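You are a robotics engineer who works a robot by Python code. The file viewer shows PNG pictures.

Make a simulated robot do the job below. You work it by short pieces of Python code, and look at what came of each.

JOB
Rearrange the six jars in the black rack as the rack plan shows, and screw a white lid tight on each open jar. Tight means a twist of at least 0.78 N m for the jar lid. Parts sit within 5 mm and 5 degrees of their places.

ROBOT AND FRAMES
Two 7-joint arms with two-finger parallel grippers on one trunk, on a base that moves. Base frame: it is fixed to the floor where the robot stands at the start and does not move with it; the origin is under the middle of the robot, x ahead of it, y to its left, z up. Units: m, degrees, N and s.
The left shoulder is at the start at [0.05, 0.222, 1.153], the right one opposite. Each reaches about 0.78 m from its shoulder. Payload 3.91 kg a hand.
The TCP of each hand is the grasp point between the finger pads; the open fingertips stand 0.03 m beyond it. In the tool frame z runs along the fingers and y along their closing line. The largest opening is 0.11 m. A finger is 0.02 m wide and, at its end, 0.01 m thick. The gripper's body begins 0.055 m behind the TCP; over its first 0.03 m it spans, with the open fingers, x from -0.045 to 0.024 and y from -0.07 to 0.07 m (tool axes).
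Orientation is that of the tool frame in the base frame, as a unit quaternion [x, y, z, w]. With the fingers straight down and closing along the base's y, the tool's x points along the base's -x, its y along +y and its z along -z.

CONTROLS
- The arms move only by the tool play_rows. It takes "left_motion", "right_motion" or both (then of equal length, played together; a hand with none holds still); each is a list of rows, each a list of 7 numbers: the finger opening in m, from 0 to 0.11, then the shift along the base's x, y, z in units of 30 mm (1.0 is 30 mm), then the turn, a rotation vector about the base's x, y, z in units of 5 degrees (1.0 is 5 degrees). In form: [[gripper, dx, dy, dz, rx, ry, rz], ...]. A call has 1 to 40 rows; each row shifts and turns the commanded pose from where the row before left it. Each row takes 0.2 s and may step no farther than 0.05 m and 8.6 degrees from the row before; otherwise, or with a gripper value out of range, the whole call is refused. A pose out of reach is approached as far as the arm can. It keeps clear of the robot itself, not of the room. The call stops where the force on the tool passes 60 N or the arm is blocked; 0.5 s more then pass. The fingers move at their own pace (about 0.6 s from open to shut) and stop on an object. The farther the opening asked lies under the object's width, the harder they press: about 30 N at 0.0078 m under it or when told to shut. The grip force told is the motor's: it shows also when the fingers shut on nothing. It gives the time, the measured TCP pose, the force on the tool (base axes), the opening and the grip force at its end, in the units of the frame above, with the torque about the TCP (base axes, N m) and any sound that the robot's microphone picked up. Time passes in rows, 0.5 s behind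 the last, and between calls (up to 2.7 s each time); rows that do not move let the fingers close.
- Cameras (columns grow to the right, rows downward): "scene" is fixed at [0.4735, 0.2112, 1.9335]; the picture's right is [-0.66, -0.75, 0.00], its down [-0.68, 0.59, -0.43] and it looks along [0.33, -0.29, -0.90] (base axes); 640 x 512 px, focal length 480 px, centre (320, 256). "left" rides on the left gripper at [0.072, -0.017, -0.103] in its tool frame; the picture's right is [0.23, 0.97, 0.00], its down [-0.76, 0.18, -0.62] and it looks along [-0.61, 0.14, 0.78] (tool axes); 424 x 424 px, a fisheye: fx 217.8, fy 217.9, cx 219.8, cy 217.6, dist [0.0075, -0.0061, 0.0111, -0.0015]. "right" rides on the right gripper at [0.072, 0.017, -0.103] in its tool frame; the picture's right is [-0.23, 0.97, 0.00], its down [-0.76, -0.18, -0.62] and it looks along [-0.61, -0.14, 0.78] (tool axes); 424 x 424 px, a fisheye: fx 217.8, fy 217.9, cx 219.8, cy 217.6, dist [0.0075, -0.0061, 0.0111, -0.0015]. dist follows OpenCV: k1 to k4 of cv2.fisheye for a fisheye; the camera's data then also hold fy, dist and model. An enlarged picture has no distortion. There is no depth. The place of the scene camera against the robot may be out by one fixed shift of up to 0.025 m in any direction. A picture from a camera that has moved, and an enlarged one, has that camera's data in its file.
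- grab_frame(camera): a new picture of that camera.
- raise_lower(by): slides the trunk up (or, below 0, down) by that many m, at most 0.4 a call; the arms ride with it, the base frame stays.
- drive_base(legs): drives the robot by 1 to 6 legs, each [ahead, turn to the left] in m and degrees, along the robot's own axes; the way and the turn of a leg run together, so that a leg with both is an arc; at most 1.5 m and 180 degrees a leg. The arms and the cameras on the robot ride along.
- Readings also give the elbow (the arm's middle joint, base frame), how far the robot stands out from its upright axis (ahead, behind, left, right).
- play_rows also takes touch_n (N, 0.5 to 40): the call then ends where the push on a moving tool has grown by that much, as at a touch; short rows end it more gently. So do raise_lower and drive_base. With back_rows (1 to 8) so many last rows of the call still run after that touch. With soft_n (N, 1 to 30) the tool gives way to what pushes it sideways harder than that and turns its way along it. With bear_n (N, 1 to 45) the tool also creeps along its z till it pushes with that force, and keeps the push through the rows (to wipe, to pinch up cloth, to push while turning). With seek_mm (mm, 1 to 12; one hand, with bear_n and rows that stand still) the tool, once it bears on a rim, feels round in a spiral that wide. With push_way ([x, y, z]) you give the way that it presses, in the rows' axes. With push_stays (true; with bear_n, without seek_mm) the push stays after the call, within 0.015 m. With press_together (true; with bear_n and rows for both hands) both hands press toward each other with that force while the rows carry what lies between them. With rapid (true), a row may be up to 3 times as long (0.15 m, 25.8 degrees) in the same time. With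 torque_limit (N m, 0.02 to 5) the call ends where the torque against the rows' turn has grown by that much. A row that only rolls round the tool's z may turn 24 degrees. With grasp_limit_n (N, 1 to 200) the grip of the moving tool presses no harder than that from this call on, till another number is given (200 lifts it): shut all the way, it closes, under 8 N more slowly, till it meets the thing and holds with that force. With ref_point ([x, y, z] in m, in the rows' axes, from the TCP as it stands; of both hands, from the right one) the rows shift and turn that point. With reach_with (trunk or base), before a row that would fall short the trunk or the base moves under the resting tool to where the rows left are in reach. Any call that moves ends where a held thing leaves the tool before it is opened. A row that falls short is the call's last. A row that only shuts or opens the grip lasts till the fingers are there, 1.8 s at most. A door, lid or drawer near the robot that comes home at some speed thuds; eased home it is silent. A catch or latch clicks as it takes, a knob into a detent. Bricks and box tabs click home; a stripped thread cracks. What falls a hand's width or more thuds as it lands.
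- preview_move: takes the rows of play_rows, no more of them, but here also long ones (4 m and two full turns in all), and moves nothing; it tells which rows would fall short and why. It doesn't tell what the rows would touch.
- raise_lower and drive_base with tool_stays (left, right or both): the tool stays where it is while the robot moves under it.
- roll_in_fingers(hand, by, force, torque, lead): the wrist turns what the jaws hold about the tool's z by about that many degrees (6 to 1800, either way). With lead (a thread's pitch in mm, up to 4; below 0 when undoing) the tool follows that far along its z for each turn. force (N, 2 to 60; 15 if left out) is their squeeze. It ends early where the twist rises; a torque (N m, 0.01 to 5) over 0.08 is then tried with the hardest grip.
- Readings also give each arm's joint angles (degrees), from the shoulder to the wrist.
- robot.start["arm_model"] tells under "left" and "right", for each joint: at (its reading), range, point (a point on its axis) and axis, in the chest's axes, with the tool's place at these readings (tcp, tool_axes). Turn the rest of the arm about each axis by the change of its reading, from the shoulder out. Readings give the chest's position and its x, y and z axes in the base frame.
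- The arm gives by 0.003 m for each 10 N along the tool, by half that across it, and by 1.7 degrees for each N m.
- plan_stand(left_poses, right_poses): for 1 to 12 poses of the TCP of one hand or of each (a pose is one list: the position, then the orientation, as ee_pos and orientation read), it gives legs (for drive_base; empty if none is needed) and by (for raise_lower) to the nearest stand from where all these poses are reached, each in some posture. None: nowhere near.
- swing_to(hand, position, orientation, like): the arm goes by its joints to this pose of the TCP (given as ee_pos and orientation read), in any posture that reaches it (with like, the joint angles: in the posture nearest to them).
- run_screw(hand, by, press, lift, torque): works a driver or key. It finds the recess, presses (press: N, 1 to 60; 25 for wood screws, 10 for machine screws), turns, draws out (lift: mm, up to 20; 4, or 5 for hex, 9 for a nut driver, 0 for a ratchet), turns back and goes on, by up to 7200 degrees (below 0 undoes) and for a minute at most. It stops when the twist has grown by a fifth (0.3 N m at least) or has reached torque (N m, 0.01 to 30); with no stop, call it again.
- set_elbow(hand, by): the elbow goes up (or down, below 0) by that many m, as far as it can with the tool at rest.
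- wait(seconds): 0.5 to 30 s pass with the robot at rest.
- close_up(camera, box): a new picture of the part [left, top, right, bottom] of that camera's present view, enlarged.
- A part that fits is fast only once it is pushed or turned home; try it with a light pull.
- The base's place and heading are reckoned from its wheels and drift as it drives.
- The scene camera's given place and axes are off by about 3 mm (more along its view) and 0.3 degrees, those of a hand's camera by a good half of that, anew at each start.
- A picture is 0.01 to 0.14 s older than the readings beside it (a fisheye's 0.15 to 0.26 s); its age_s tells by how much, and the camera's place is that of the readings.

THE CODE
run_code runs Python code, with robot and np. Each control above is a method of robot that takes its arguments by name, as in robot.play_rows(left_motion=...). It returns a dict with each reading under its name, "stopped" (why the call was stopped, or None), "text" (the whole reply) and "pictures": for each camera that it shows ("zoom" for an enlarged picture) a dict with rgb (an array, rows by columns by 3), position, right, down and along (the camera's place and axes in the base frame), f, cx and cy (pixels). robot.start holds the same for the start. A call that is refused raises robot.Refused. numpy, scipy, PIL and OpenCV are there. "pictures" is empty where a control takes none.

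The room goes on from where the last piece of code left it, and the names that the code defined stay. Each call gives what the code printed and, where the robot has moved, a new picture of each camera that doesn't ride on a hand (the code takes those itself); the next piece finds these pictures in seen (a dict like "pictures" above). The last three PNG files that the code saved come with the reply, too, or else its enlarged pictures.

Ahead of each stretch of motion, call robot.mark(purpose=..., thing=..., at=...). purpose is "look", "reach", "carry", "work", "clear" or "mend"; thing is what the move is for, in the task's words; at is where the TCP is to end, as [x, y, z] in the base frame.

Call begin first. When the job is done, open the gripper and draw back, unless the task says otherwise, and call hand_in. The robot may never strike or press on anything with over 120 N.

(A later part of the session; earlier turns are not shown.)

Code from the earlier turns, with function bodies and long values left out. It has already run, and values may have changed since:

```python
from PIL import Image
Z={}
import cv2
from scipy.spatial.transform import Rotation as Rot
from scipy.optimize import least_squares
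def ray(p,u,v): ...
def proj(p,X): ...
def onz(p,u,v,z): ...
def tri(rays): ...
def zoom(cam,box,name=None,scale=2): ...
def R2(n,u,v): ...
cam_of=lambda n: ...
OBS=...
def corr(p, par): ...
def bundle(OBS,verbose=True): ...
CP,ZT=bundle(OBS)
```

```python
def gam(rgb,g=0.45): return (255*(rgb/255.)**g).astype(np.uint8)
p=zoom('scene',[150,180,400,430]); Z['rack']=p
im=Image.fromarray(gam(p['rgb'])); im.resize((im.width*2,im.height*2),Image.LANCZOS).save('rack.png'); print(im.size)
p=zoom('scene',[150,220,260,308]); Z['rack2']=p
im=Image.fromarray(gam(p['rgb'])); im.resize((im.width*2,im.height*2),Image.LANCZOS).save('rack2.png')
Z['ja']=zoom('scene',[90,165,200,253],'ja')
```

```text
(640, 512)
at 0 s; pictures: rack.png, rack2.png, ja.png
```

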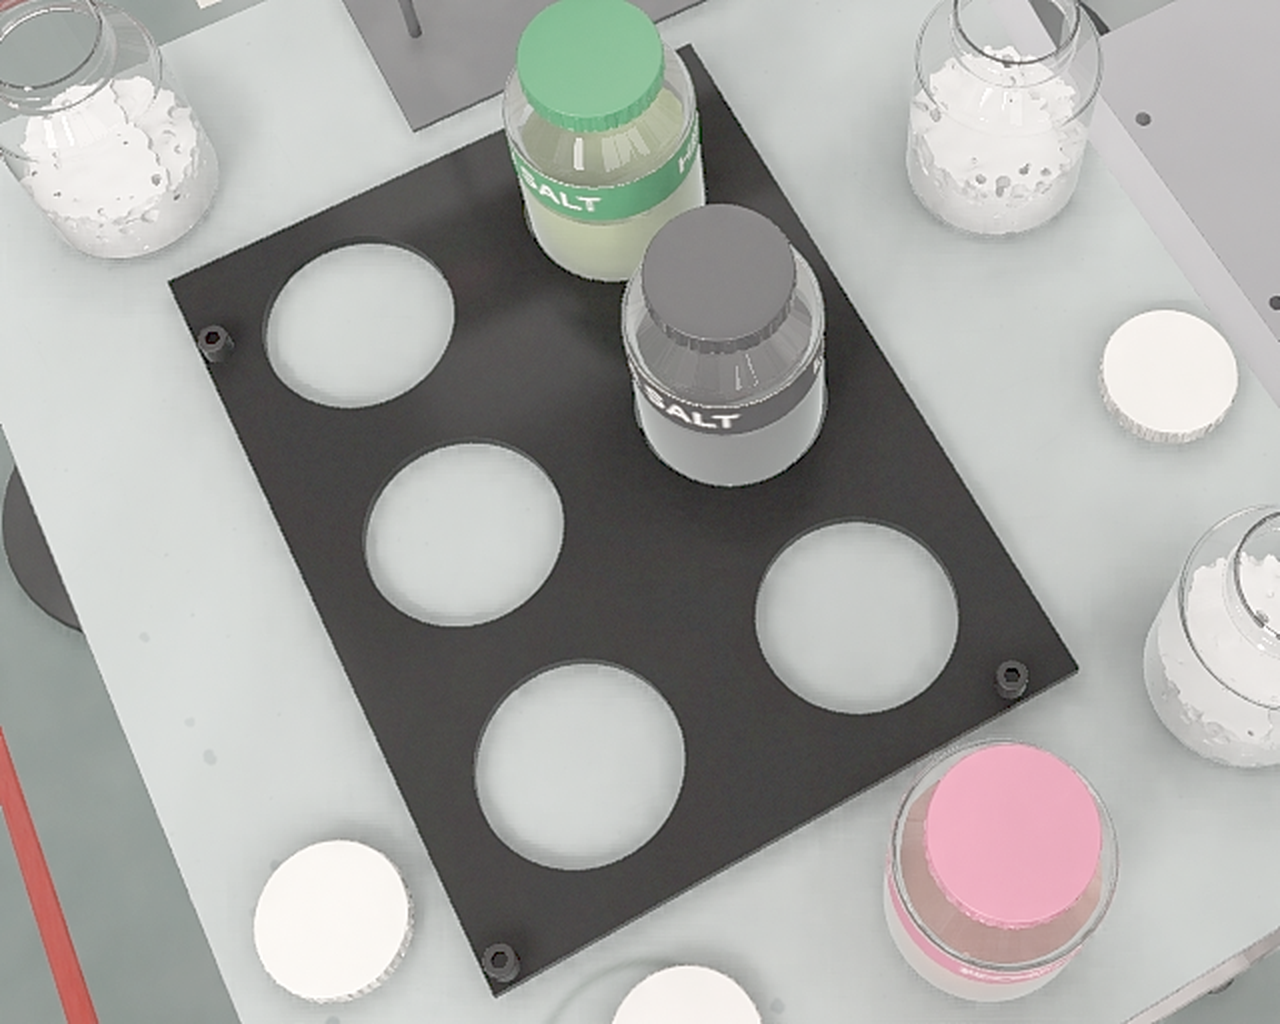

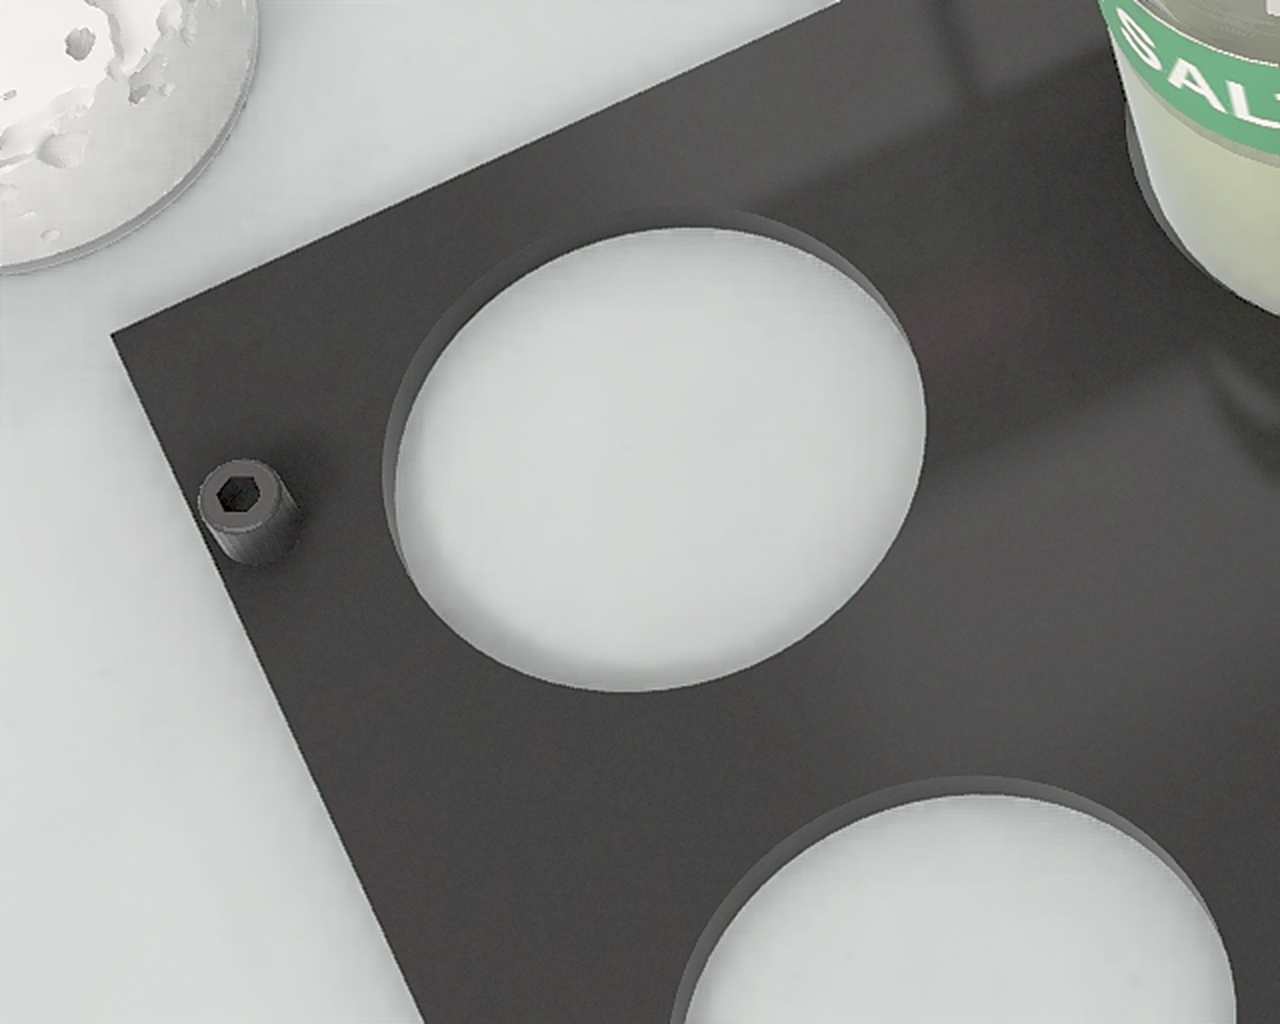

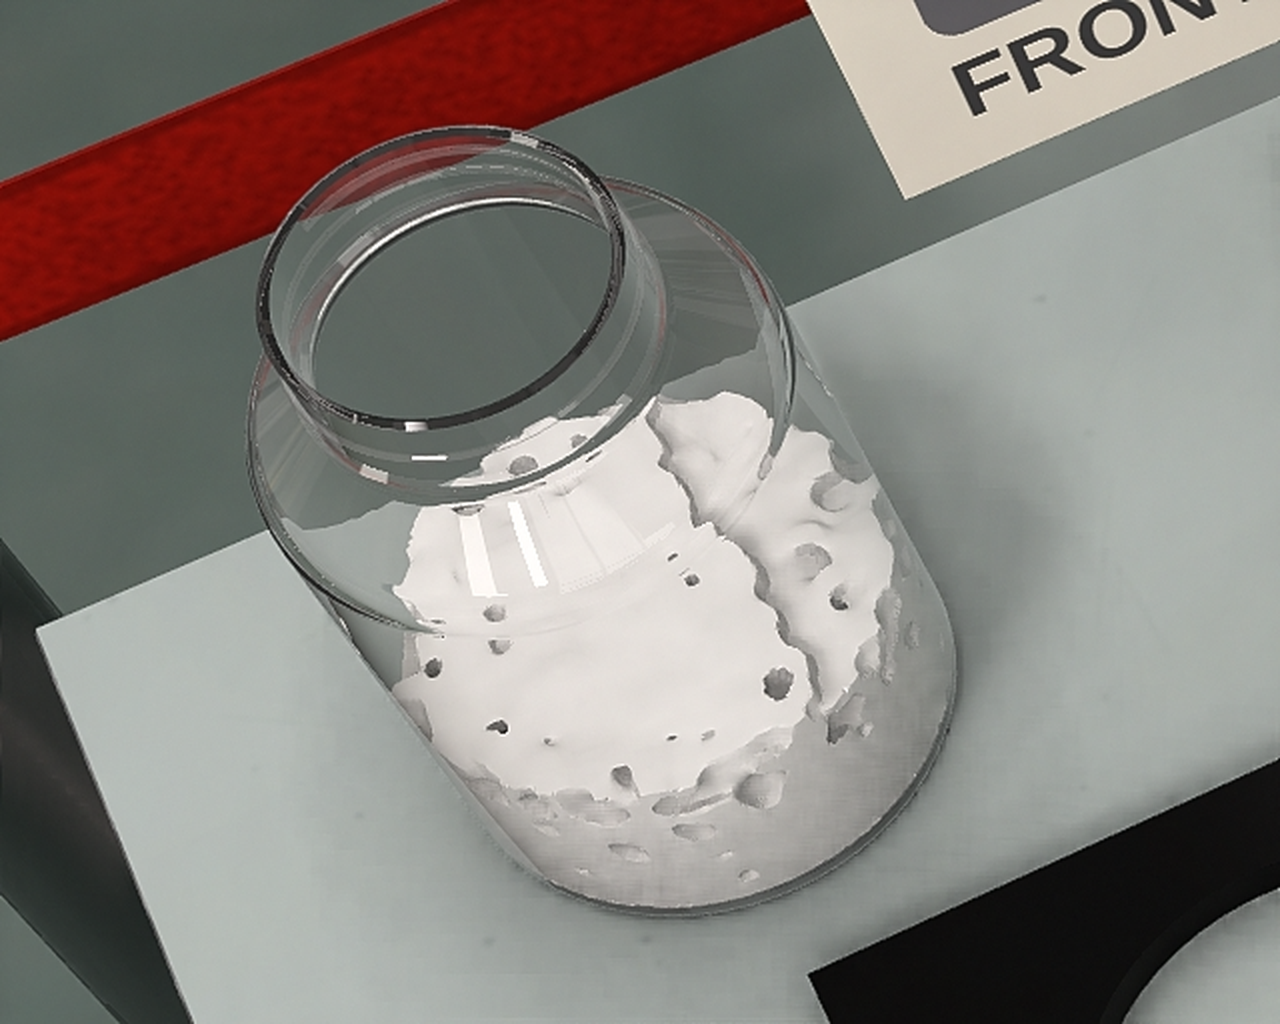

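```python
def C(n): return corr(Z[n],CP[cam_of(n)])
def circ(P):
    P=np.array(P)[:,:2]; A=np.c_[2*P,np.ones(len(P))]; s=np.linalg.lstsq(A,(P**2).sum(1),rcond=None)[0]
    r=np.sqrt(s[2]+s[0]**2+s[1]**2)
    f=lambda x:np.hypot(*(P-x[:2]).T)-x[2]
    x=least_squares(f,[s[0],s[1],r],loss='soft_l1',f_scale=0.0003).x
    return x[:2],x[2],np.std(f(x))
def contour_at(mask,u,v):
    n,l=cv2.connectedComponents(mask.astype(np.uint8)); m=(l==l[int(v),int(u)]).astype(np.uint8)
    c=max(cv2.findContours(m,cv2.RETR_EXTERNAL,cv2.CHAIN_APPROX_NONE)[0],key=len)[:,0,:]
    return c.astype(float)
def up(p,s=4): return cv2.resize(p['rgb'],None,fx=s,fy=s,interpolation=cv2.INTER_CUBIC).astype(float)
# holes
p=C('rack'); U=up(p).mean(2)
holes={}
for n,(u,v) in dict(LB=(360,325),LM=(465,535),LF=(580,765),RF=(857,617)).items():
    c=(contour_at(U>70,u*2,v*2)+.5)/4
    def f(x):
        a=np.array([onz(p,*q,ZT+0.0)[:2] for q in c[::6]]); b=np.array([onz(p,*q,ZT+x[3])[:2] for q in c[::6]])
        return np.maximum(np.hypot(*(a-x[:2]).T),np.hypot(*(b-x[:2]).T))-x[2]
    x0=circ([onz(p,*q,ZT) for q in c]); s=least_squares(f,[*x0[0],x0[1],0.005]); print(n,s.x,np.std(s.fun)); holes[n]=s.x[:2]
for n,(u,v) in dict(BL=(168,281),FL=(495,995),FR=(1078,668),BR=(691,44)).items(): print(n,onz(p,u/2,v/2,ZT+0.006))
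for a,b in [('LB','LM'),('LM','LF'),('LF','RF')]:
    d=holes[a]-holes[b]; print(a,b,np.linalg.norm(d),np.degrees(np.arctan2(d[1],d[0])))
# lids
for n,vw,(u,v) in [('lidL','c',(290,605)),('lidF','c',(793,791)),('lidR','b',(1013,702))]:
    p=C(vw);U=up(p)[:,:,0]; c=(contour_at(U>215,u*2,v*2)+.5)/4
    print(n,circ([onz(p,*q,ZT+0.016) for q in c]))
# jar back-left: bottom arc, rim
p=C('ja')
bot=[(957,680),(945,742),(905,807),(850,860),(780,899),(700,917),(620,911),(560,892)]
print('bot',circ([onz(p,u/2,v/2,ZT) for u,v in bot]))
rim=[(257,310),(280,225),(350,160),(470,124),(560,145),(612,195),(626,260),(590,345),(520,402),(420,431),(330,414),(275,367)]
sh=[(247,450),(262,520),(320,592),(430,632),(797,345),(775,270),(700,205),(620,178),(770,460)]
for h in (0.10,0.11,0.12,0.13,0.14,0.15,0.16): print(h,circ([onz(p,u/2,v/2,ZT+h) for u,v in rim]),circ([onz(p,u/2,v/2,ZT+h) for u,v in sh]))
```

```text
LB [1.004  0.0754 0.0538 0.0107] 0.00016345935923944765
LM [0.8646 0.1056 0.0538 0.0108] 0.00014678803763572398
LF [0.7251 0.1358 0.0538 0.0105] 0.00015215069975609463
RF [ 0.6904 -0.0233  0.0537  0.0108] 0.00015554993595691088
BL [1.0983 0.1428 0.905 ]
FL [0.6636 0.2369 0.905 ]
FR [ 0.5927 -0.0916  0.905 ]
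BR [ 1.0256 -0.1858  0.905 ]
LB LM 0.14264157925967189 -12.226169546199117
LM LF 0.1427601095120104 -12.222762449873558
LF RF 0.16288342640517947 77.69502594805554
lidL (array([0.7432, 0.2754]), np.float64(0.037286470558357244), np.float64(0.00027134146157111605))
lidF (array([0.5822, 0.1823]), np.float64(0.037239720322133345), np.float64(0.000271837112782143))
lidR (array([ 0.6785, -0.2456]), np.float64(0.0369973905786732), np.float64(0.00019586183400748745))
bot (array([1.1696, 0.1234]), np.float64(0.05079071301868727), np.float64(0.00020083924815485264))
0.1 (array([1.2163, 0.1181]), np.float64(0.03544877322013415), np.float64(0.00012581970162547703)) (array([1.1814, 0.1214]), np.float64(0.05244964643842271), np.float64(0.0004898979187084422))
0.11 (array([1.2081, 0.1189]), np.float64(0.03506152784002009), np.float64(0.00012444281692245053)) (array([1.1737, 0.1222]), np.float64(0.05187693999207748), np.float64(0.0004844805758550258))
0.12 (array([1.2   , 0.1198]), np.float64(0.034674285142034265), np.float64(0.00012306604588452355)) (array([1.166, 0.123]), np.float64(0.05130423339442531), np.float64(0.00047906328416531325))
0.13 (array([1.1919, 0.1206]), np.float64(0.03428704513110638), np.float64(0.00012168938713370817)) (array([1.1583, 0.1238]), np.float64(0.05073152658943614), np.float64(0.0004736460647639448))
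0.14 (array([1.1838, 0.1214]), np.float64(0.03389980781167158), np.float64(0.0001203128392431289)) (array([1.1505, 0.1245]), np.float64(0.05015881951927677), np.float64(0.00046822893995019255))
0.15 (array([1.1757, 0.1222]), np.float64(0.033512573187652106), np.float64(0.00011893640073599938)) (array([1.1428, 0.1253]), np.float64(0.049586112124335384), np.float64(0.0004628119332228306))
0.16 (array([1.1676, 0.123 ]), np.float64(0.033125341262439004), np.float64(0.00011756007008780327)) (array([1.1351, 0.1261]), np.float64(0.049013404343161676), np.float64(0.0004573950694693259))
at 0 s; pictures: none, as the robot has not moved
```

```python
F={}
for c in ['left','right','scene']:
    F[c]=robot.grab_frame(camera=c)['pictures'][c]
    im=Image.fromarray(F[c]['rgb']); k=3 if c!='scene' else 2
    im.resize((im.width*k,im.height*k),Image.LANCZOS).save(c+'.png')
```

```text
at 0 s; pictures: left.png, right.png, scene.png
```

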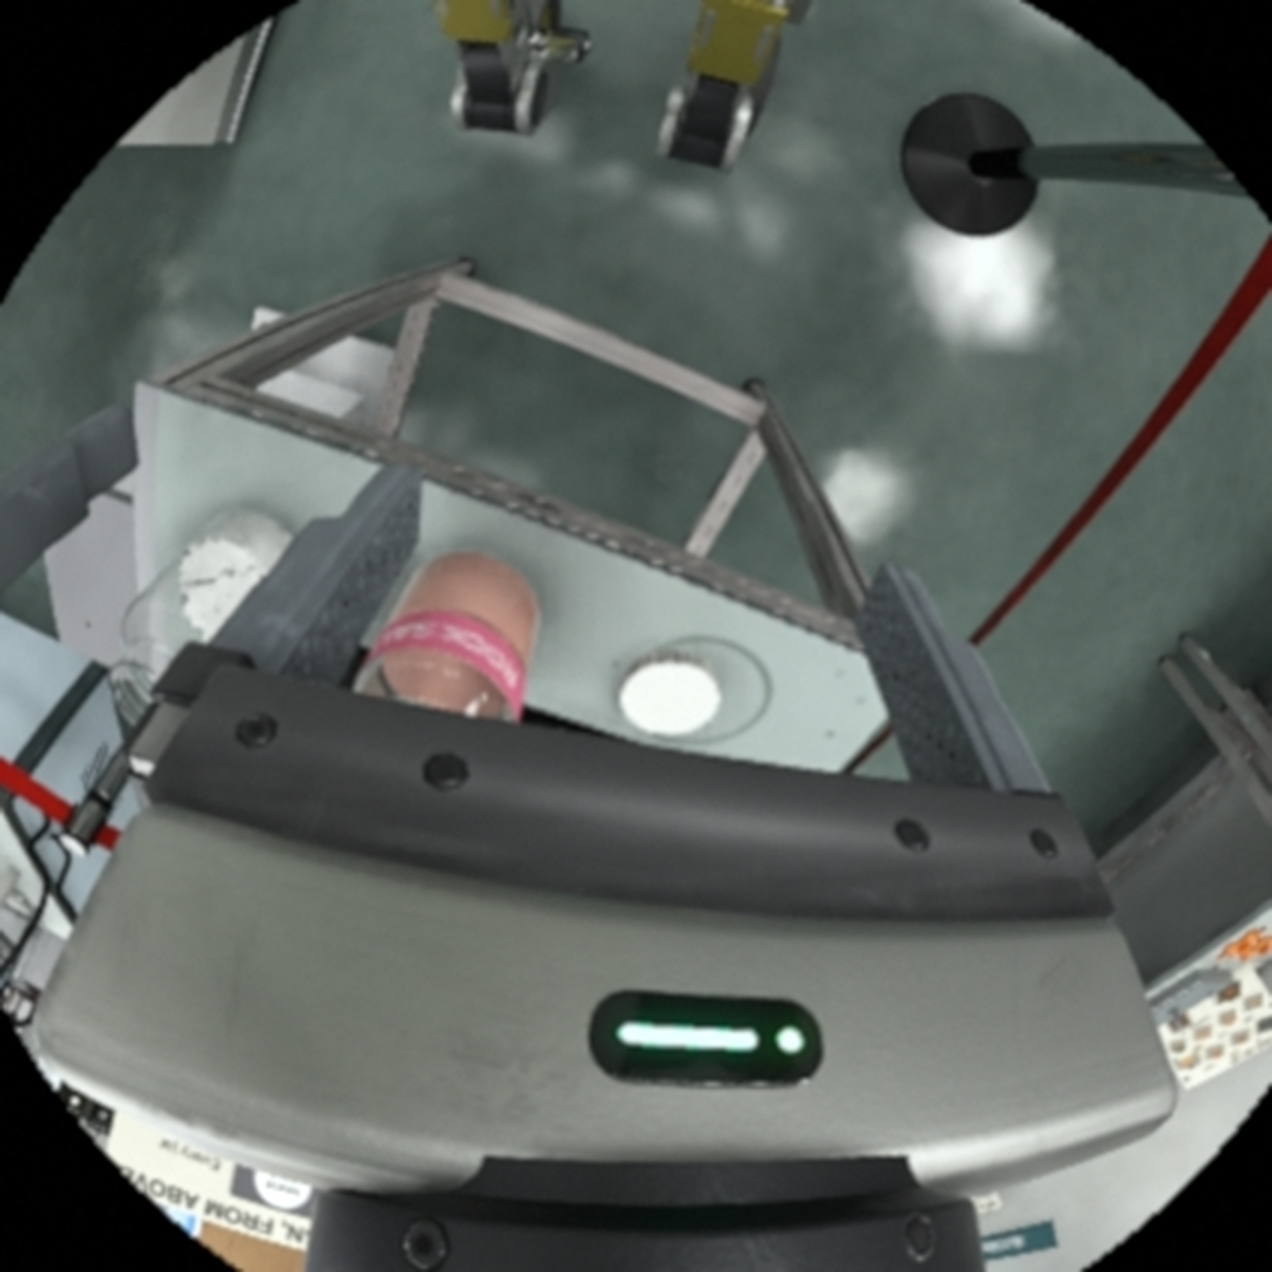

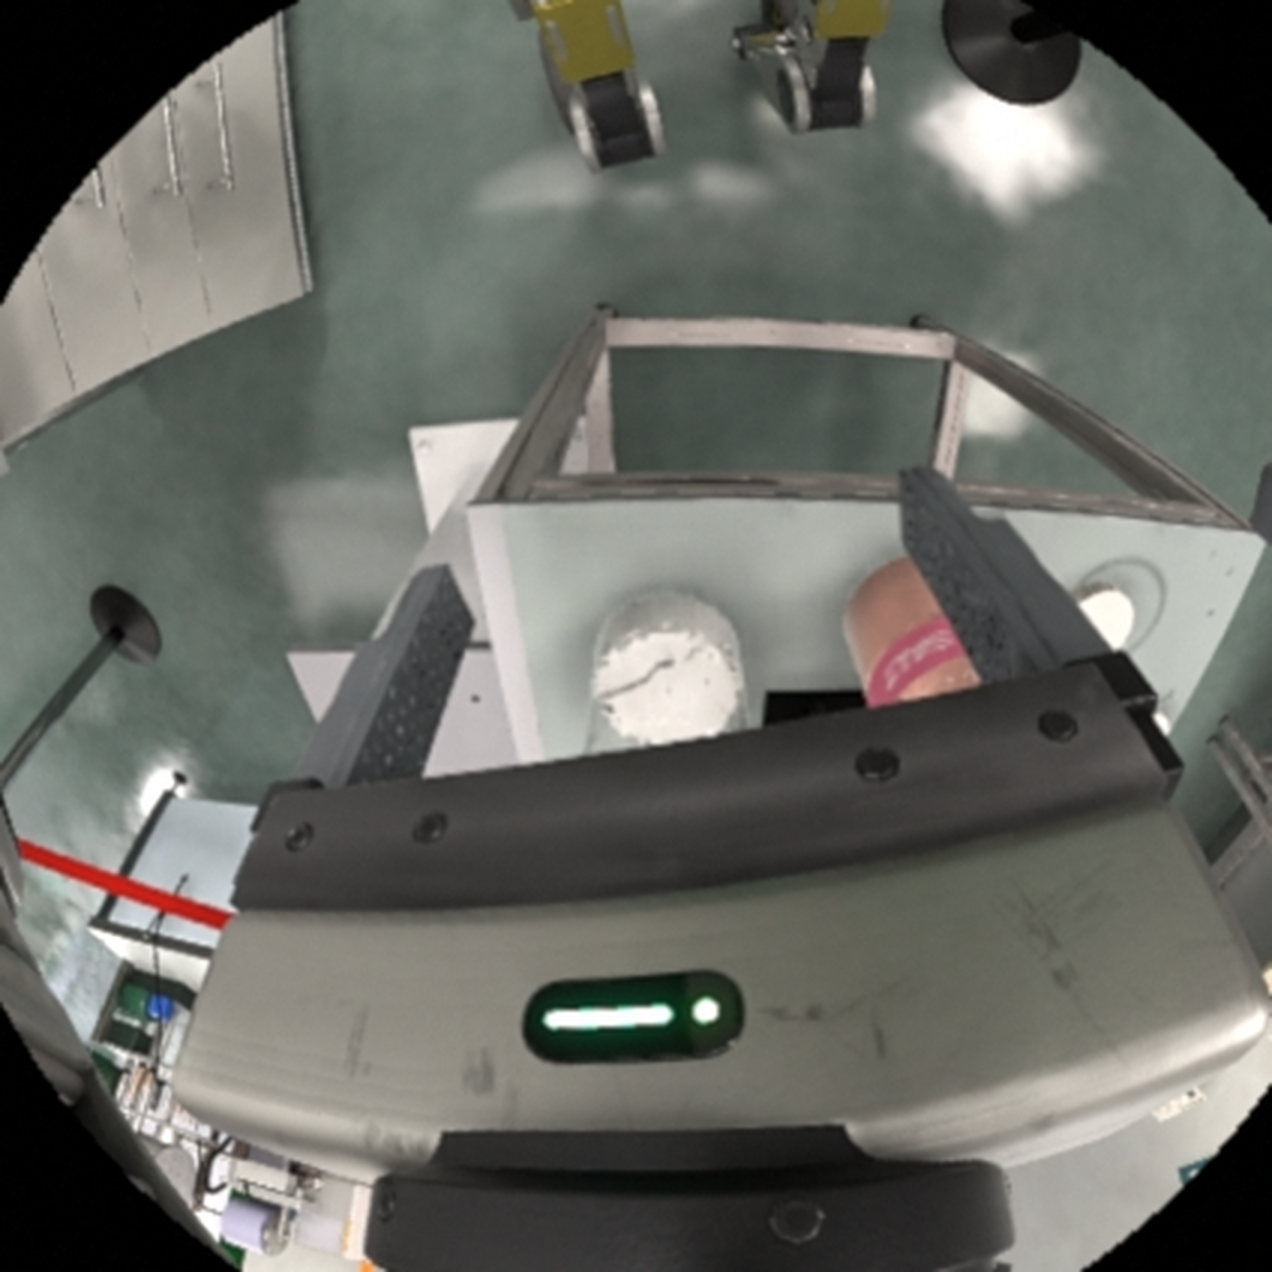

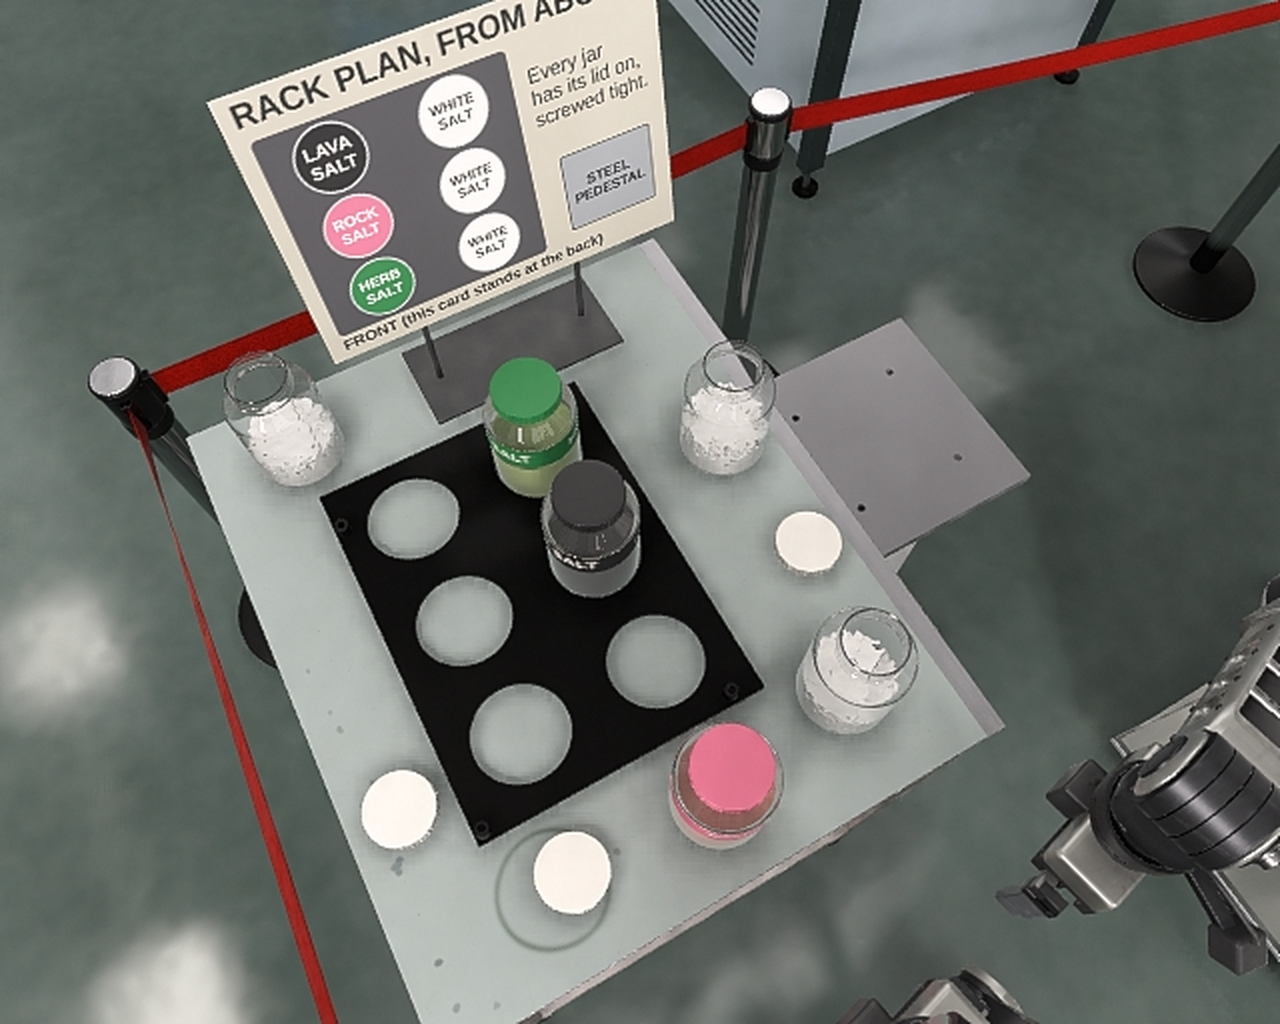

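```python
Z['L3']=zoom('left',[110,0,310,200],'L3')
Z['R3']=zoom('right',[130,0,330,200],'R3')
Z['f']=zoom('scene',[400,260,640,512],'zf')
```

```text
at 0 s; pictures: L3.png, R3.png, zf.png
```

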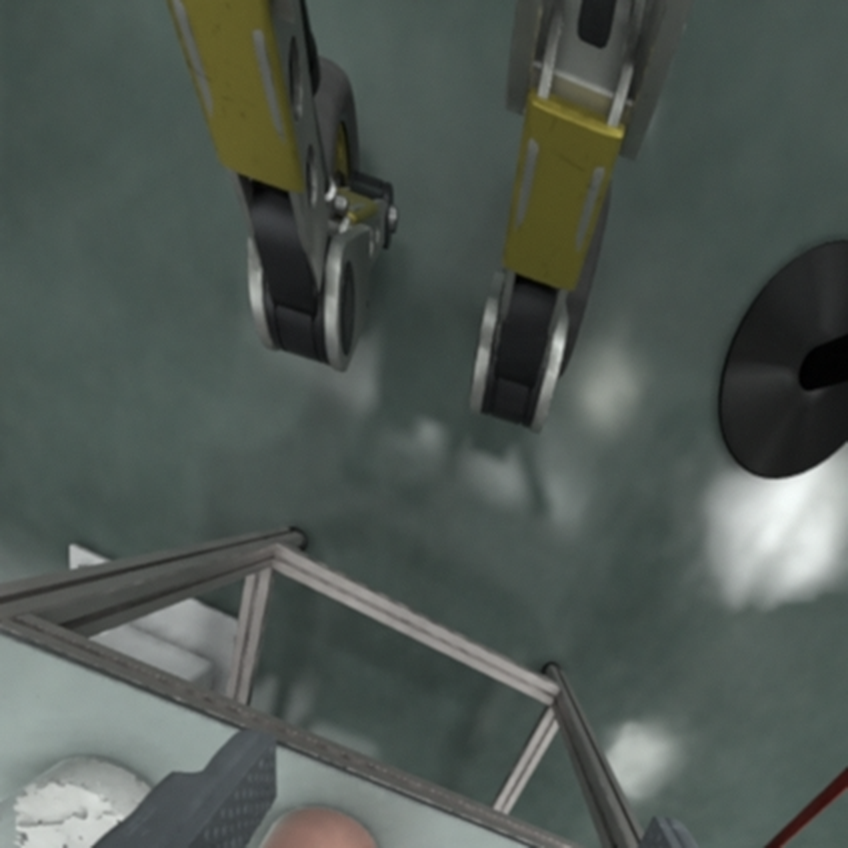

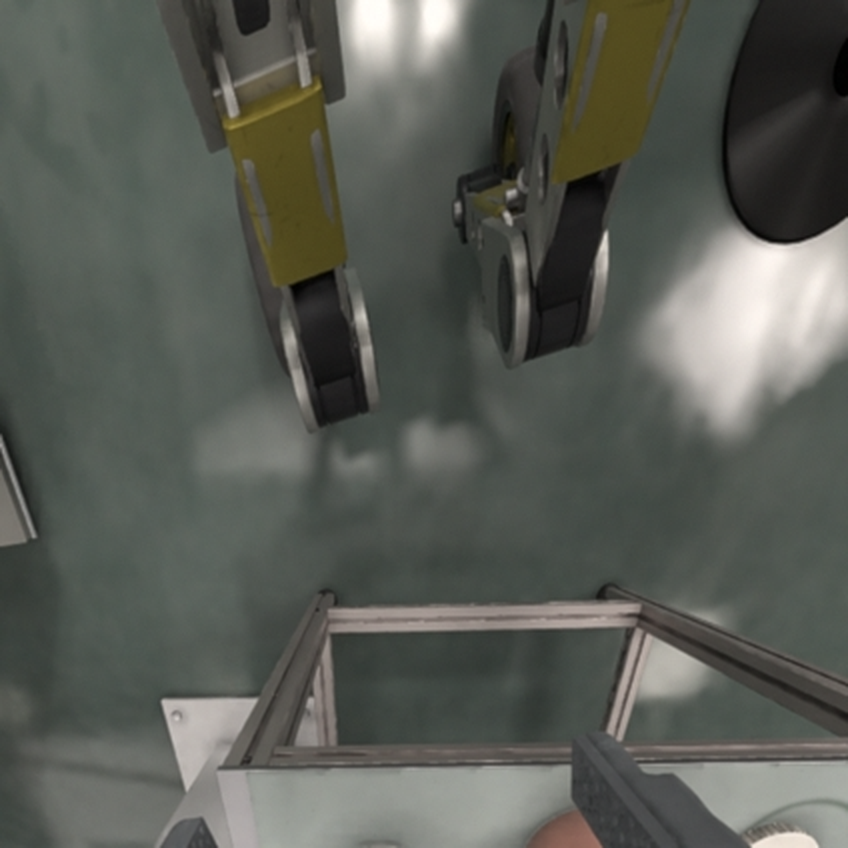

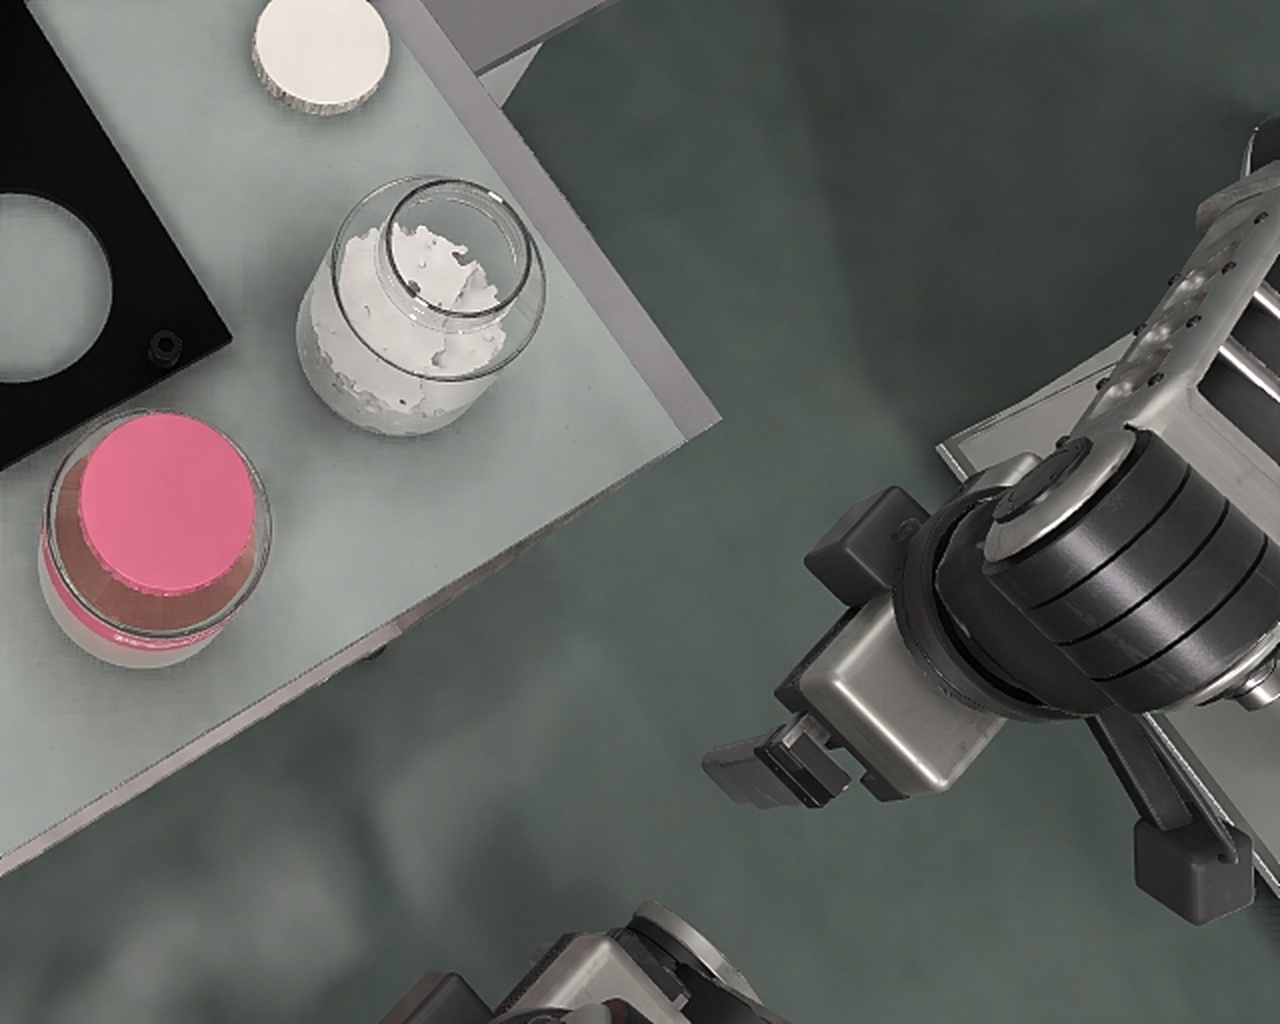

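```python
for k,c in (('Lf','left'),('Rf','right'),('sf','scene')): Z[k]=F[c]
def RC(n,u,v,s=2): return ray(C(n),u/s,v/s)
TH=np.radians(-12.23); eu=np.array([np.cos(TH),np.sin(TH),0]); ev=np.array([-np.sin(TH),np.cos(TH),0]); O=np.array([0.3935,-0.256,0])
def T(X):
    X=np.r_[X,0][:3]-O; return np.array([X@eu,X@ev,X[2]])
def W(u,v,z=0): return O+u*eu+v*ev+np.array([0,0,z])
def show(n,X): print(n,X,'table',T(X))
def t3(n,*rs):
    X,e=tri(rs); print(n,X,'table',T(X),'err',np.round(max(e),4))
t3('Rknee in tip',RC('L3',342,371),RC('R3',375,412))
t3('Lknee in tip',RC('L3',477,412),RC('R3',513,367))
t3('R yellow low in',RC('L3',302,192),RC('R3',346,264))
t3('R yellow low out',RC('L3',221,166),RC('R3',275,286))
t3('L yellow low in',RC('L3',504,268),RC('R3',555,183))
t3('L yellow low out',RC('L3',574,290),RC('R3',637,156))
t3('footR',RC('L3',297,536),RC('R3',327,597))
t3('footL',RC('L3',551,669),RC('R3',609,590))
t3('xbar R top',RC('L3',272,566),RC('R3',330,633))
t3('xbar L top',RC('L3',553,706),RC('R3',637,626))
t3('xbar R low',RC('L3',277,545),RC('R3',331,608))
t3('upper bar low',RC('L2',372,250),RC('R1',255,76))
t3('stanchion FL base',RC('Lf',985,163,3),RC('Rf',1025,28,3))
show('stan FL',onz(C('Lf'),972/3,163/3,0.01)); show('edge',onz(C('Lf'),903/3,160/3,0.01))
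show('cabinet corner',onz(C('Rf'),312/3,290/3,0.9)); t3('cab',RC('Rf',312,290,3),RC('Lf',235,143,3),RC('f',936,447))
show('table BL',onz(C('sf'),187/2,437/2,ZT)); show('table BR',onz(C('sf'),652/2,238/2,ZT)); show('table FL',onz(C('R2'),785/2,303/2,ZT))
for h in (0.9,0.95,1.0): show('stan BL top',onz(C('sf'),113/2,377/2,h)); show('stan BR top',onz(C('sf'),769/2,104/2,h))
for h in (0.85,0.9,0.95):
    show('belt s',onz(C('sf'),325/2,1020/2,h));show('belt s',onz(C('sf'),170/2,520/2,h)); show('belt L',onz(C('Lf'),975/3,640/3,h)); show('belt L',onz(C('Lf'),1260/3,275/3,h))
t3('ped corner',RC('sf',1030,477),RC('Rf',287,653,3))
show('left table leg',onz(C('Lf'),1183/3,638/3,0))
for n,(u,v) in dict(c1=(440,422),c2=(622,340),c3=(402,353),p1=(440,376),p2=(580,314)).items(): show('card base '+n,onz(C('sf'),u/2,v/2,ZT+0.003))
for n,h in holes.items(): show(n,h)
# jars
def arc(vw,pts,h): return circ([onz(C(vw),u/2,v/2,ZT+h) for u,v in pts])
print('B',arc('b',[(640,405),(655,455),(700,495),(770,512),(830,497),(870,462),(888,425)],0))
for h in(.155,.16): print('B rim',arc('b',[(706,190),(730,140),(790,116),(850,135),(886,195),(860,248),(800,266),(735,243)],h))
print('C',arc('d',[(511,425),(525,485),(575,540),(660,567),(730,551),(770,520),(520,375)],0))
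for h in(.155,.16): print('C rim',arc('d',[(640,280),(665,225),(730,198),(800,218),(849,305),(825,368),(755,397),(680,368)],h))
for n,vw,(u,v),fn in [('green','b',(190,250),lambda U:(U[:,:,1]-U[:,:,0]>50)&(U[:,:,1]>128)),('pink','d',(325,660),lambda U:(U[:,:,0]>205)&(U[:,:,0]-U[:,:,1]>80))]:
    p=C(vw);U=up(p); c=(contour_at(fn(U),u*2,v*2)+.5)/4
    for h in(.155,.16,.165): print(n,h,circ([onz(p,*q,ZT+h) for q in c]))
for h in(.155,.16,.165): print('black',arc('b',[(265,565),(295,495),(375,464),(450,490),(482,560),(450,630),(375,657),(300,630)],h))
print('RM',holes['RF']+holes['LM']-holes['LF'],'RB',holes['RF']+holes['LB']-holes['LF'])
print('pink bot',arc('d',[(142,750),(160,815),(215,875),(290,898),(360,885),(405,852)],0))
```

```text
Rknee in tip [ 0.1833 -0.0771  0.4378] table [-0.2433  0.1303  0.4378] err 0.0008
Lknee in tip [0.1821 0.0862 0.4389] table [-0.2791  0.2897  0.4389] err 0.0012
R yellow low in [ 0.0992 -0.0841  0.5978] table [-0.3241  0.1056  0.5978] err 0.0017
R yellow low out [ 0.0999 -0.1472  0.6016] table [-0.31    0.0441  0.6016] err 0.0002
L yellow low in [0.0991 0.0896 0.6   ] table [-0.3609  0.2754  0.6   ] err 0.0001
L yellow low out [0.0979 0.1541 0.5958] table [-0.3757  0.3382  0.5958] err 0.0015
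footR [ 0.411  -0.2336  0.0262] table [0.0123 0.0256 0.0262] err 0.0009
footL [0.5342 0.3523 0.0398] table [0.0087 0.6243 0.0398] err 0.0012
xbar R top [ 0.4404 -0.2216  0.2341] table [0.0385 0.0435 0.2341] err 0.0021
xbar L top [0.5667 0.345  0.2106] table [0.042  0.624  0.2106] err 0.0005
xbar R low [ 0.4007 -0.2061  0.256 ] table [-0.0035  0.0503  0.256 ] err 0.0008
upper bar low [ 0.3996 -0.2149  0.8611] table [-0.0028  0.0415  0.8611] err 0.0009
stanchion FL base [-0.0423  0.6424  0.0489] table [-0.6162  0.7857  0.0489] err 0.0015
stan FL [-0.0409  0.6343  0.01  ] table [-0.6132  0.778   0.01  ]
edge [0.0118 0.5017 0.01  ] table [-0.5336  0.6597  0.01  ]
cabinet corner [ 0.2279 -0.2976  0.9   ] table [-0.153  -0.0758  0.9   ]
cab [ 0.1749 -0.7804  0.0121] table [-0.1026 -0.5589  0.0121] err 0.0065
table BL [1.2775 0.2188 0.899 ] table [0.7634 0.6513 0.899 ]
table BR [ 1.1386 -0.4145  0.899 ] table [0.7617 0.003  0.899 ]
table FL [0.5324 0.3816 0.899 ] table [0.0007 0.6526 0.899 ]
stan BL top [1.4146 0.2448 0.9   ] table [0.8918 0.7058 0.9   ]
stan BR top [ 1.2146 -0.7119  0.9   ] table [ 0.899  -0.2717  0.9   ]
stan BL top [1.3683 0.2423 0.95  ] table [0.8471 0.6934 0.95  ]
stan BR top [ 1.1781 -0.6674  0.95  ] table [ 0.8539 -0.2358  0.95  ]
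stan BL top [1.3219 0.2397 1.    ] table [0.8023 0.6811 1.    ]
stan BR top [ 1.1416 -0.6228  1.    ] table [ 0.8088 -0.2     1.    ]
belt s [0.6436 0.4511 0.85  ] table [0.0946 0.744  0.85  ]
belt s [1.2262 0.2949 0.85  ] table [0.6971 0.7148 0.85  ]
belt L [0.5094 0.4507 0.85  ] table [-0.0365  0.7152  0.85  ]
belt L [0.0983 0.5602 0.85  ] table [-0.4614  0.7352  0.85  ]
belt s [0.6356 0.4389 0.9   ] table [0.0894 0.7304 0.9   ]
belt s [1.1909 0.2901 0.9   ] table [0.6636 0.7026 0.9   ]
belt L [0.4798 0.4099 0.9   ] table [-0.0567  0.6691  0.9   ]
belt L [0.1159 0.5069 0.9   ] table [-0.4329  0.6867  0.9   ]
belt s [0.6276 0.4268 0.95  ] table [0.0842 0.7169 0.95  ]
belt s [1.1556 0.2853 0.95  ] table [0.6301 0.6904 0.95  ]
belt L [0.4502 0.3691 0.95  ] table [-0.077   0.6229  0.95  ]
belt L [0.1335 0.4535 0.95  ] table [-0.4044  0.6383  0.95  ]
ped corner [ 0.5842 -0.6475  0.7038] table [ 0.2693 -0.3422  0.7038] err 0.0001
left table leg [0.8167 1.9228 0.    ] table [-0.0479  2.219   0.    ]
card base c1 [ 1.0904 -0.0251  0.902 ] table [0.6322 0.3733 0.902 ]
card base c2 [ 1.0362 -0.2725  0.902 ] table [0.6316 0.12   0.902 ]
card base c3 [ 1.2047 -0.0488  0.902 ] table [0.7489 0.3743 0.902 ]
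card base p1 [ 1.1448 -0.0647  0.902 ] table [0.6937 0.3462 0.902 ]
card base p2 [ 1.1031 -0.2582  0.902 ] table [0.694  0.1482 0.902 ]
LB [1.004  0.0754] table [0.5265 0.4532 0.    ]
LM [0.8646 0.1056] table [0.3838 0.4532 0.    ]
LF [0.7251 0.1358] table [0.2411 0.4532 0.    ]
RF [ 0.6904 -0.0233] table [0.2409 0.2903 0.    ]
B (array([ 0.8475, -0.2715]), np.float64(0.05215745533332123), np.float64(0.0003522670752872897))
B rim (array([ 0.8478, -0.2715]), np.float64(0.03299578477198782), np.float64(0.0003223810504893845))
B rim (array([ 0.8456, -0.2688]), np.float64(0.032804342511879296), np.float64(0.0003204885360926939))
C (array([ 0.5356, -0.1572]), np.float64(0.05174769587966871), np.float64(0.0005889995881365188))
C rim (array([ 0.5367, -0.1584]), np.float64(0.033369425900774526), np.float64(0.00012631827256252582))
C rim (array([ 0.5363, -0.1564]), np.float64(0.0331755683960574), np.float64(0.000125584227502804))
green 0.155 (array([ 0.973 , -0.0859]), np.float64(0.03686880597744205), np.float64(0.0007611552145880182))
green 0.16 (array([ 0.9701, -0.0843]), np.float64(0.03665443127279961), np.float64(0.0007566213010598568))
green 0.165 (array([ 0.9672, -0.0826]), np.float64(0.036440056475567556), np.float64(0.0007520874489435643))
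pink 0.155 (array([0.5417, 0.022 ]), np.float64(0.03724477865708462), np.float64(0.0001873654050434962))
pink 0.16 (array([0.5413, 0.023 ]), np.float64(0.03702841367301567), np.float64(0.00018627482336480974))
pink 0.165 (array([0.5409, 0.024 ]), np.float64(0.03681204879358713), np.float64(0.00018518424754105078))
black (array([ 0.8335, -0.0565]), np.float64(0.03742103521228309), np.float64(0.00034462145272231063))
black (array([ 0.8314, -0.055 ]), np.float64(0.03720359875463845), np.float64(0.0003425243313106014))
black (array([ 0.8293, -0.0536]), np.float64(0.036986162404893504), np.float64(0.0003404280193032553))
RM [ 0.8299 -0.0535] RB [ 0.9693 -0.0837]
pink bot (array([0.5415, 0.0199]), np.float64(0.053419768792467286), np.float64(0.000188026883081778))
at 0 s; pictures: none, as the robot has not moved
```

```python
AM=robot.start['arm_model']
def fk(h,q,full=False):
    m=AM[h]; R=np.eye(3); t=np.zeros(3); pts=[]; axs=[]
    for i in range(7):
        a=np.array(m['axis'][i]); a=a/np.linalg.norm(a); p=np.array(m['point'][i])
        pts.append(R@p+t); axs.append(R@a)
        Ri=Rot.from_rotvec(a*np.radians(q[i]-m['at'][i])).as_matrix()
        t=R@(p-Ri@p)+t; R=R@Ri
    P=R@np.array(m['tcp'])+t; A=R@np.array(m['tool_axes']).T
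    return (P,A,np.array(pts),np.array(axs)) if full else (P,A)
for h in AM:
    P,A,pts,axs=fk(h,[0]*7,True); print(h,P,'\n',A,'\n',pts,'\n',axs)
r=robot.preview_move(left_motion=[[0.11,0,0,0,0,0,-4.5]]*8)
print(r)
def Rside(yaw,pitch):
    # fingers along heading yaw (deg, base), pitched down by pitch, camera (tool +x) on top / far side
    y,p=np.radians([yaw,pitch]); z=np.array([np.cos(y)*np.cos(p),np.sin(y)*np.cos(p),-np.sin(p)])
    x=np.array([np.cos(y)*np.sin(p),np.sin(y)*np.sin(p),np.cos(p)]); return np.c_[x,np.cross(z,x),z]
Q=lambda R:[float(v) for v in Rot.from_matrix(R).as_quat()]
print(robot.plan_stand(left_poses=[[1.16,0.123,0.99]+Q(Rside(-8,10))]))
```

```text
left [ 0.0499  0.2222 -0.7756] 
 [[-1.     -0.0001 -0.0002]
 [-0.0001  1.     -0.    ]
 [ 0.0002 -0.     -1.    ]] 
 [[ 0.05    0.1578  0.    ]
 [ 0.05    0.2222  0.    ]
 [ 0.05    0.2223 -0.0893]
 [ 0.0701  0.2223 -0.2976]
 [ 0.05    0.2223 -0.3898]
 [ 0.05    0.2223 -0.5856]
 [ 0.05    0.2223 -0.6406]] 
 [[ 0.     -1.      0.    ]
 [ 1.      0.     -0.    ]
 [ 0.     -0.0001  1.    ]
 [ 0.     -1.     -0.    ]
 [ 0.0001 -0.      1.    ]
 [ 0.     -1.      0.0001]
 [ 0.0002  0.      1.    ]]
right [ 0.0501 -0.2223 -0.7757] 
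 [[-1.      0.0001 -0.    ]
 [ 0.0001  1.      0.    ]
 [ 0.      0.     -1.    ]] 
 [[ 0.05   -0.1578  0.    ]
 [ 0.05   -0.2222  0.    ]
 [ 0.05   -0.2223 -0.0893]
 [ 0.07   -0.2223 -0.2976]
 [ 0.05   -0.2223 -0.3898]
 [ 0.0501 -0.2223 -0.5857]
 [ 0.0501 -0.2223 -0.6407]] 
 [[ 0.     -1.      0.    ]
 [-1.      0.     -0.    ]
 [ 0.     -0.     -1.    ]
 [-0.0001 -1.      0.    ]
 [ 0.      0.     -1.    ]
 [-0.0001 -1.     -0.    ]
 [-0.      0.     -1.    ]]
{'stopped': None, 'text': 'every row is in reach', 'every row is in reach': '', 'pictures': {}}
{'stopped': None, 'text': 'legs: [[0.0, 42.0], [1.009, 0.0], [0.0, -132.0]]\nby: -0.1', 'legs': [[0.0, 42.0], [1.009, 0.0], [0.0, -132.0]], 'by': -0.1, 'pictures': {}}
at 0 s; pictures: scene
```

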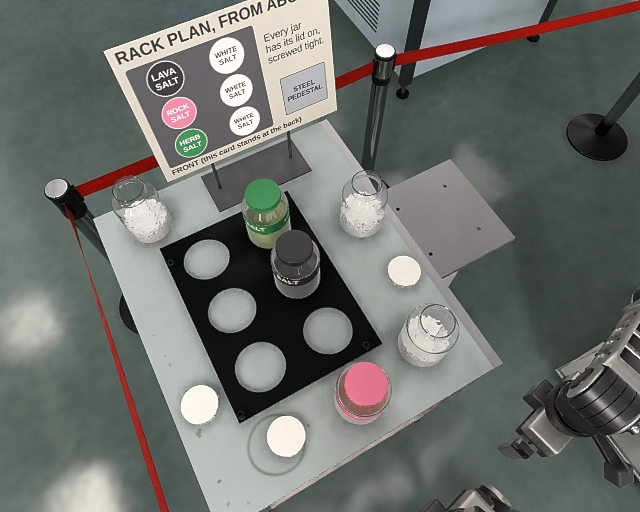

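```python
def stand_of(legs,x=0.0036,y=0.0009,h=-0.2):
    for a,t in legs:
        if abs(t)<1e-6: x+=a*np.cos(np.radians(h)); y+=a*np.sin(np.radians(h))
        else:
            R=a/np.radians(t); x+=R*(np.sin(np.radians(h+t))-np.sin(np.radians(h))); y-=R*(np.cos(np.radians(h+t))-np.cos(np.radians(h))); h+=t
    return x,y,h
def ps(**k):
    r=robot.plan_stand(**k)
    if r.get('legs') is None: print(r['text']); return
    x,y,h=stand_of(r['legs']); print(r['legs'],r['by'],T([x,y,0])[:2],h+12.23)
pose=lambda P,R:[float(v) for v in P]+Q(R)
for u in (0.3,0.4,0.45,0.5,0.55,0.6,0.65):
    print(u,end=' '); ps(left_poses=[pose(W(u,0.535,1.0),Rside(-8,10))])
for u,v in ((.241,.29),(.384,.29),(.527,.29),(.527,.453)):
    print(u,v,end=' '); ps(left_poses=[pose(W(u,v,1.07),Rside(-8,90))])
```

```text
0.3 [[0.075, 0.0], [0.0, -15.0]] 0.0 [-0.3621  0.1841] -2.969999999999999
0.4 [[0.0, 45.0], [0.2121, 0.0], [0.0, -75.0]] 0.0 [-0.32    0.3464] -17.970000000000002
0.45 [[0.0, 45.0], [0.2121, 0.0], [0.0, -75.0]] -0.1 [-0.32    0.3464] -17.970000000000002
0.5 [[0.0, 45.0], [0.2121, 0.0], [0.0, -105.0]] 0.0 [-0.32    0.3464] -47.97
0.55 [[0.0, 45.0], [0.2121, 0.0], [0.0, -105.0]] -0.1 [-0.32    0.3464] -47.97
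0.6 [[0.0, 45.0], [0.2121, 0.0], [0.0, -105.0]] -0.1 [-0.32    0.3464] -47.97
0.65 [[0.0, 45.0], [0.9546, 0.0], [0.0, -135.0]] -0.1 [0.084  0.9693] -77.97
0.241 0.29 [[0.0, -63.4], [0.1677, 0.0], [0.0, 33.4]] 0.0 [-0.3308  0.0375] -17.970000000000002
0.384 0.29 [[0.0, 45.0], [0.2121, 0.0], [0.0, -135.0]] 0.0 [-0.32    0.3464] -77.97
0.527 0.29 legs: None
by: None
0.527 0.453 [[0.0, 29.7], [1.2093, 0.0], [0.0, -119.7]] 0.0 [0.467  0.9734] -77.97
at 0 s; pictures: scene
```

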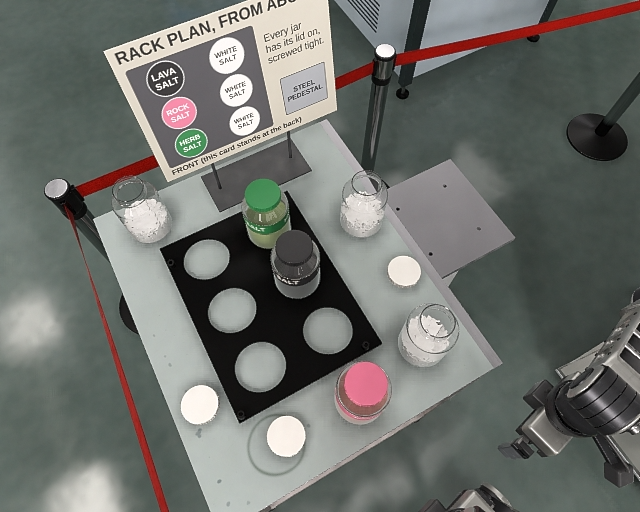

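```python
ST=dict(robot.start)
def upd(r,show=True):
    for k,v in r.items():
        if k not in('pictures','text'): ST[k]=v
    if show: print(r['text'])
    return r
def cur(h): return np.array(ST[h+'_ee_pos']),Rot.from_quat(ST[h+'_orientation']).as_matrix()
def grab(c,name=None,k=2):
    p=robot.grab_frame(camera=c)['pictures'][c]
    if name:
        Z[name]=p; im=Image.fromarray(p['rgb']); im.resize((im.width*k,im.height*k),Image.LANCZOS).save(name+'.png')
    return p
steps=np.array([8,16,22,22,22,22,22,22,16,8.]); print(steps.sum())
robot.mark(purpose='look',thing='room between the trunk and the table',at=[0.324,0.111,1.184])
upd(robot.play_rows(left_motion=[[0.11,0,0,0,0,0,-s/5] for s in steps]))
grab('left','Lb',3)
Z['Lb2']=zoom('left',[90,60,310,280],'Lb2',3)
```

```text
180.0
clock: 2.5
left_ee_pos: [0.3239, 0.1109, 1.1837]
left_orientation: [1.0, 0.001, 0.0, -0.001]
left_wrist_force: [1.2, 0.8, 0.3]
left_wrist_torque: [0.0, -0.02, 0.02]
left_finger_gap: 0.1101
left_finger_force: 0.1
left_joint angles: [122.2, 35.6, -82.2, 110.1, 124.7, -104.5, -99.1]
left_elbow: [0.2641, 0.3788, 1.2909]
right_ee_pos: [0.3231, -0.1112, 1.1668]
right_orientation: [-0.001, 1.0, 0.0, 0.0]
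right_wrist_force: [0.5, 0.9, -0.9]
right_wrist_torque: [0.01, -0.02, -0.01]
right_finger_gap: 0.1103
right_finger_force: 0.1
right_joint angles: [104.2, 32.9, -63.8, 113.0, -63.6, 115.1, -91.1]
right_elbow: [0.2994, -0.3697, 1.2265]
left joints allow a turn about the tool's z of: [80.0, -300.0]
trunk travel left (down, up): [-0.395, 0.088]
robot x, y, heading: [0.0036, 0.0009, -0.2]
stands out: [0.424, 0.293, 0.44, 0.437]
chest position: [-0.0003, -0.0007, 1.1539]
chest axes: [[1.0, 0.0, -0.0002], [0.0, 1.0, 0.0], [0.0002, 0.0, 1.0]]
at 2 s; pictures: scene, Lb.png, Lb2.png
```

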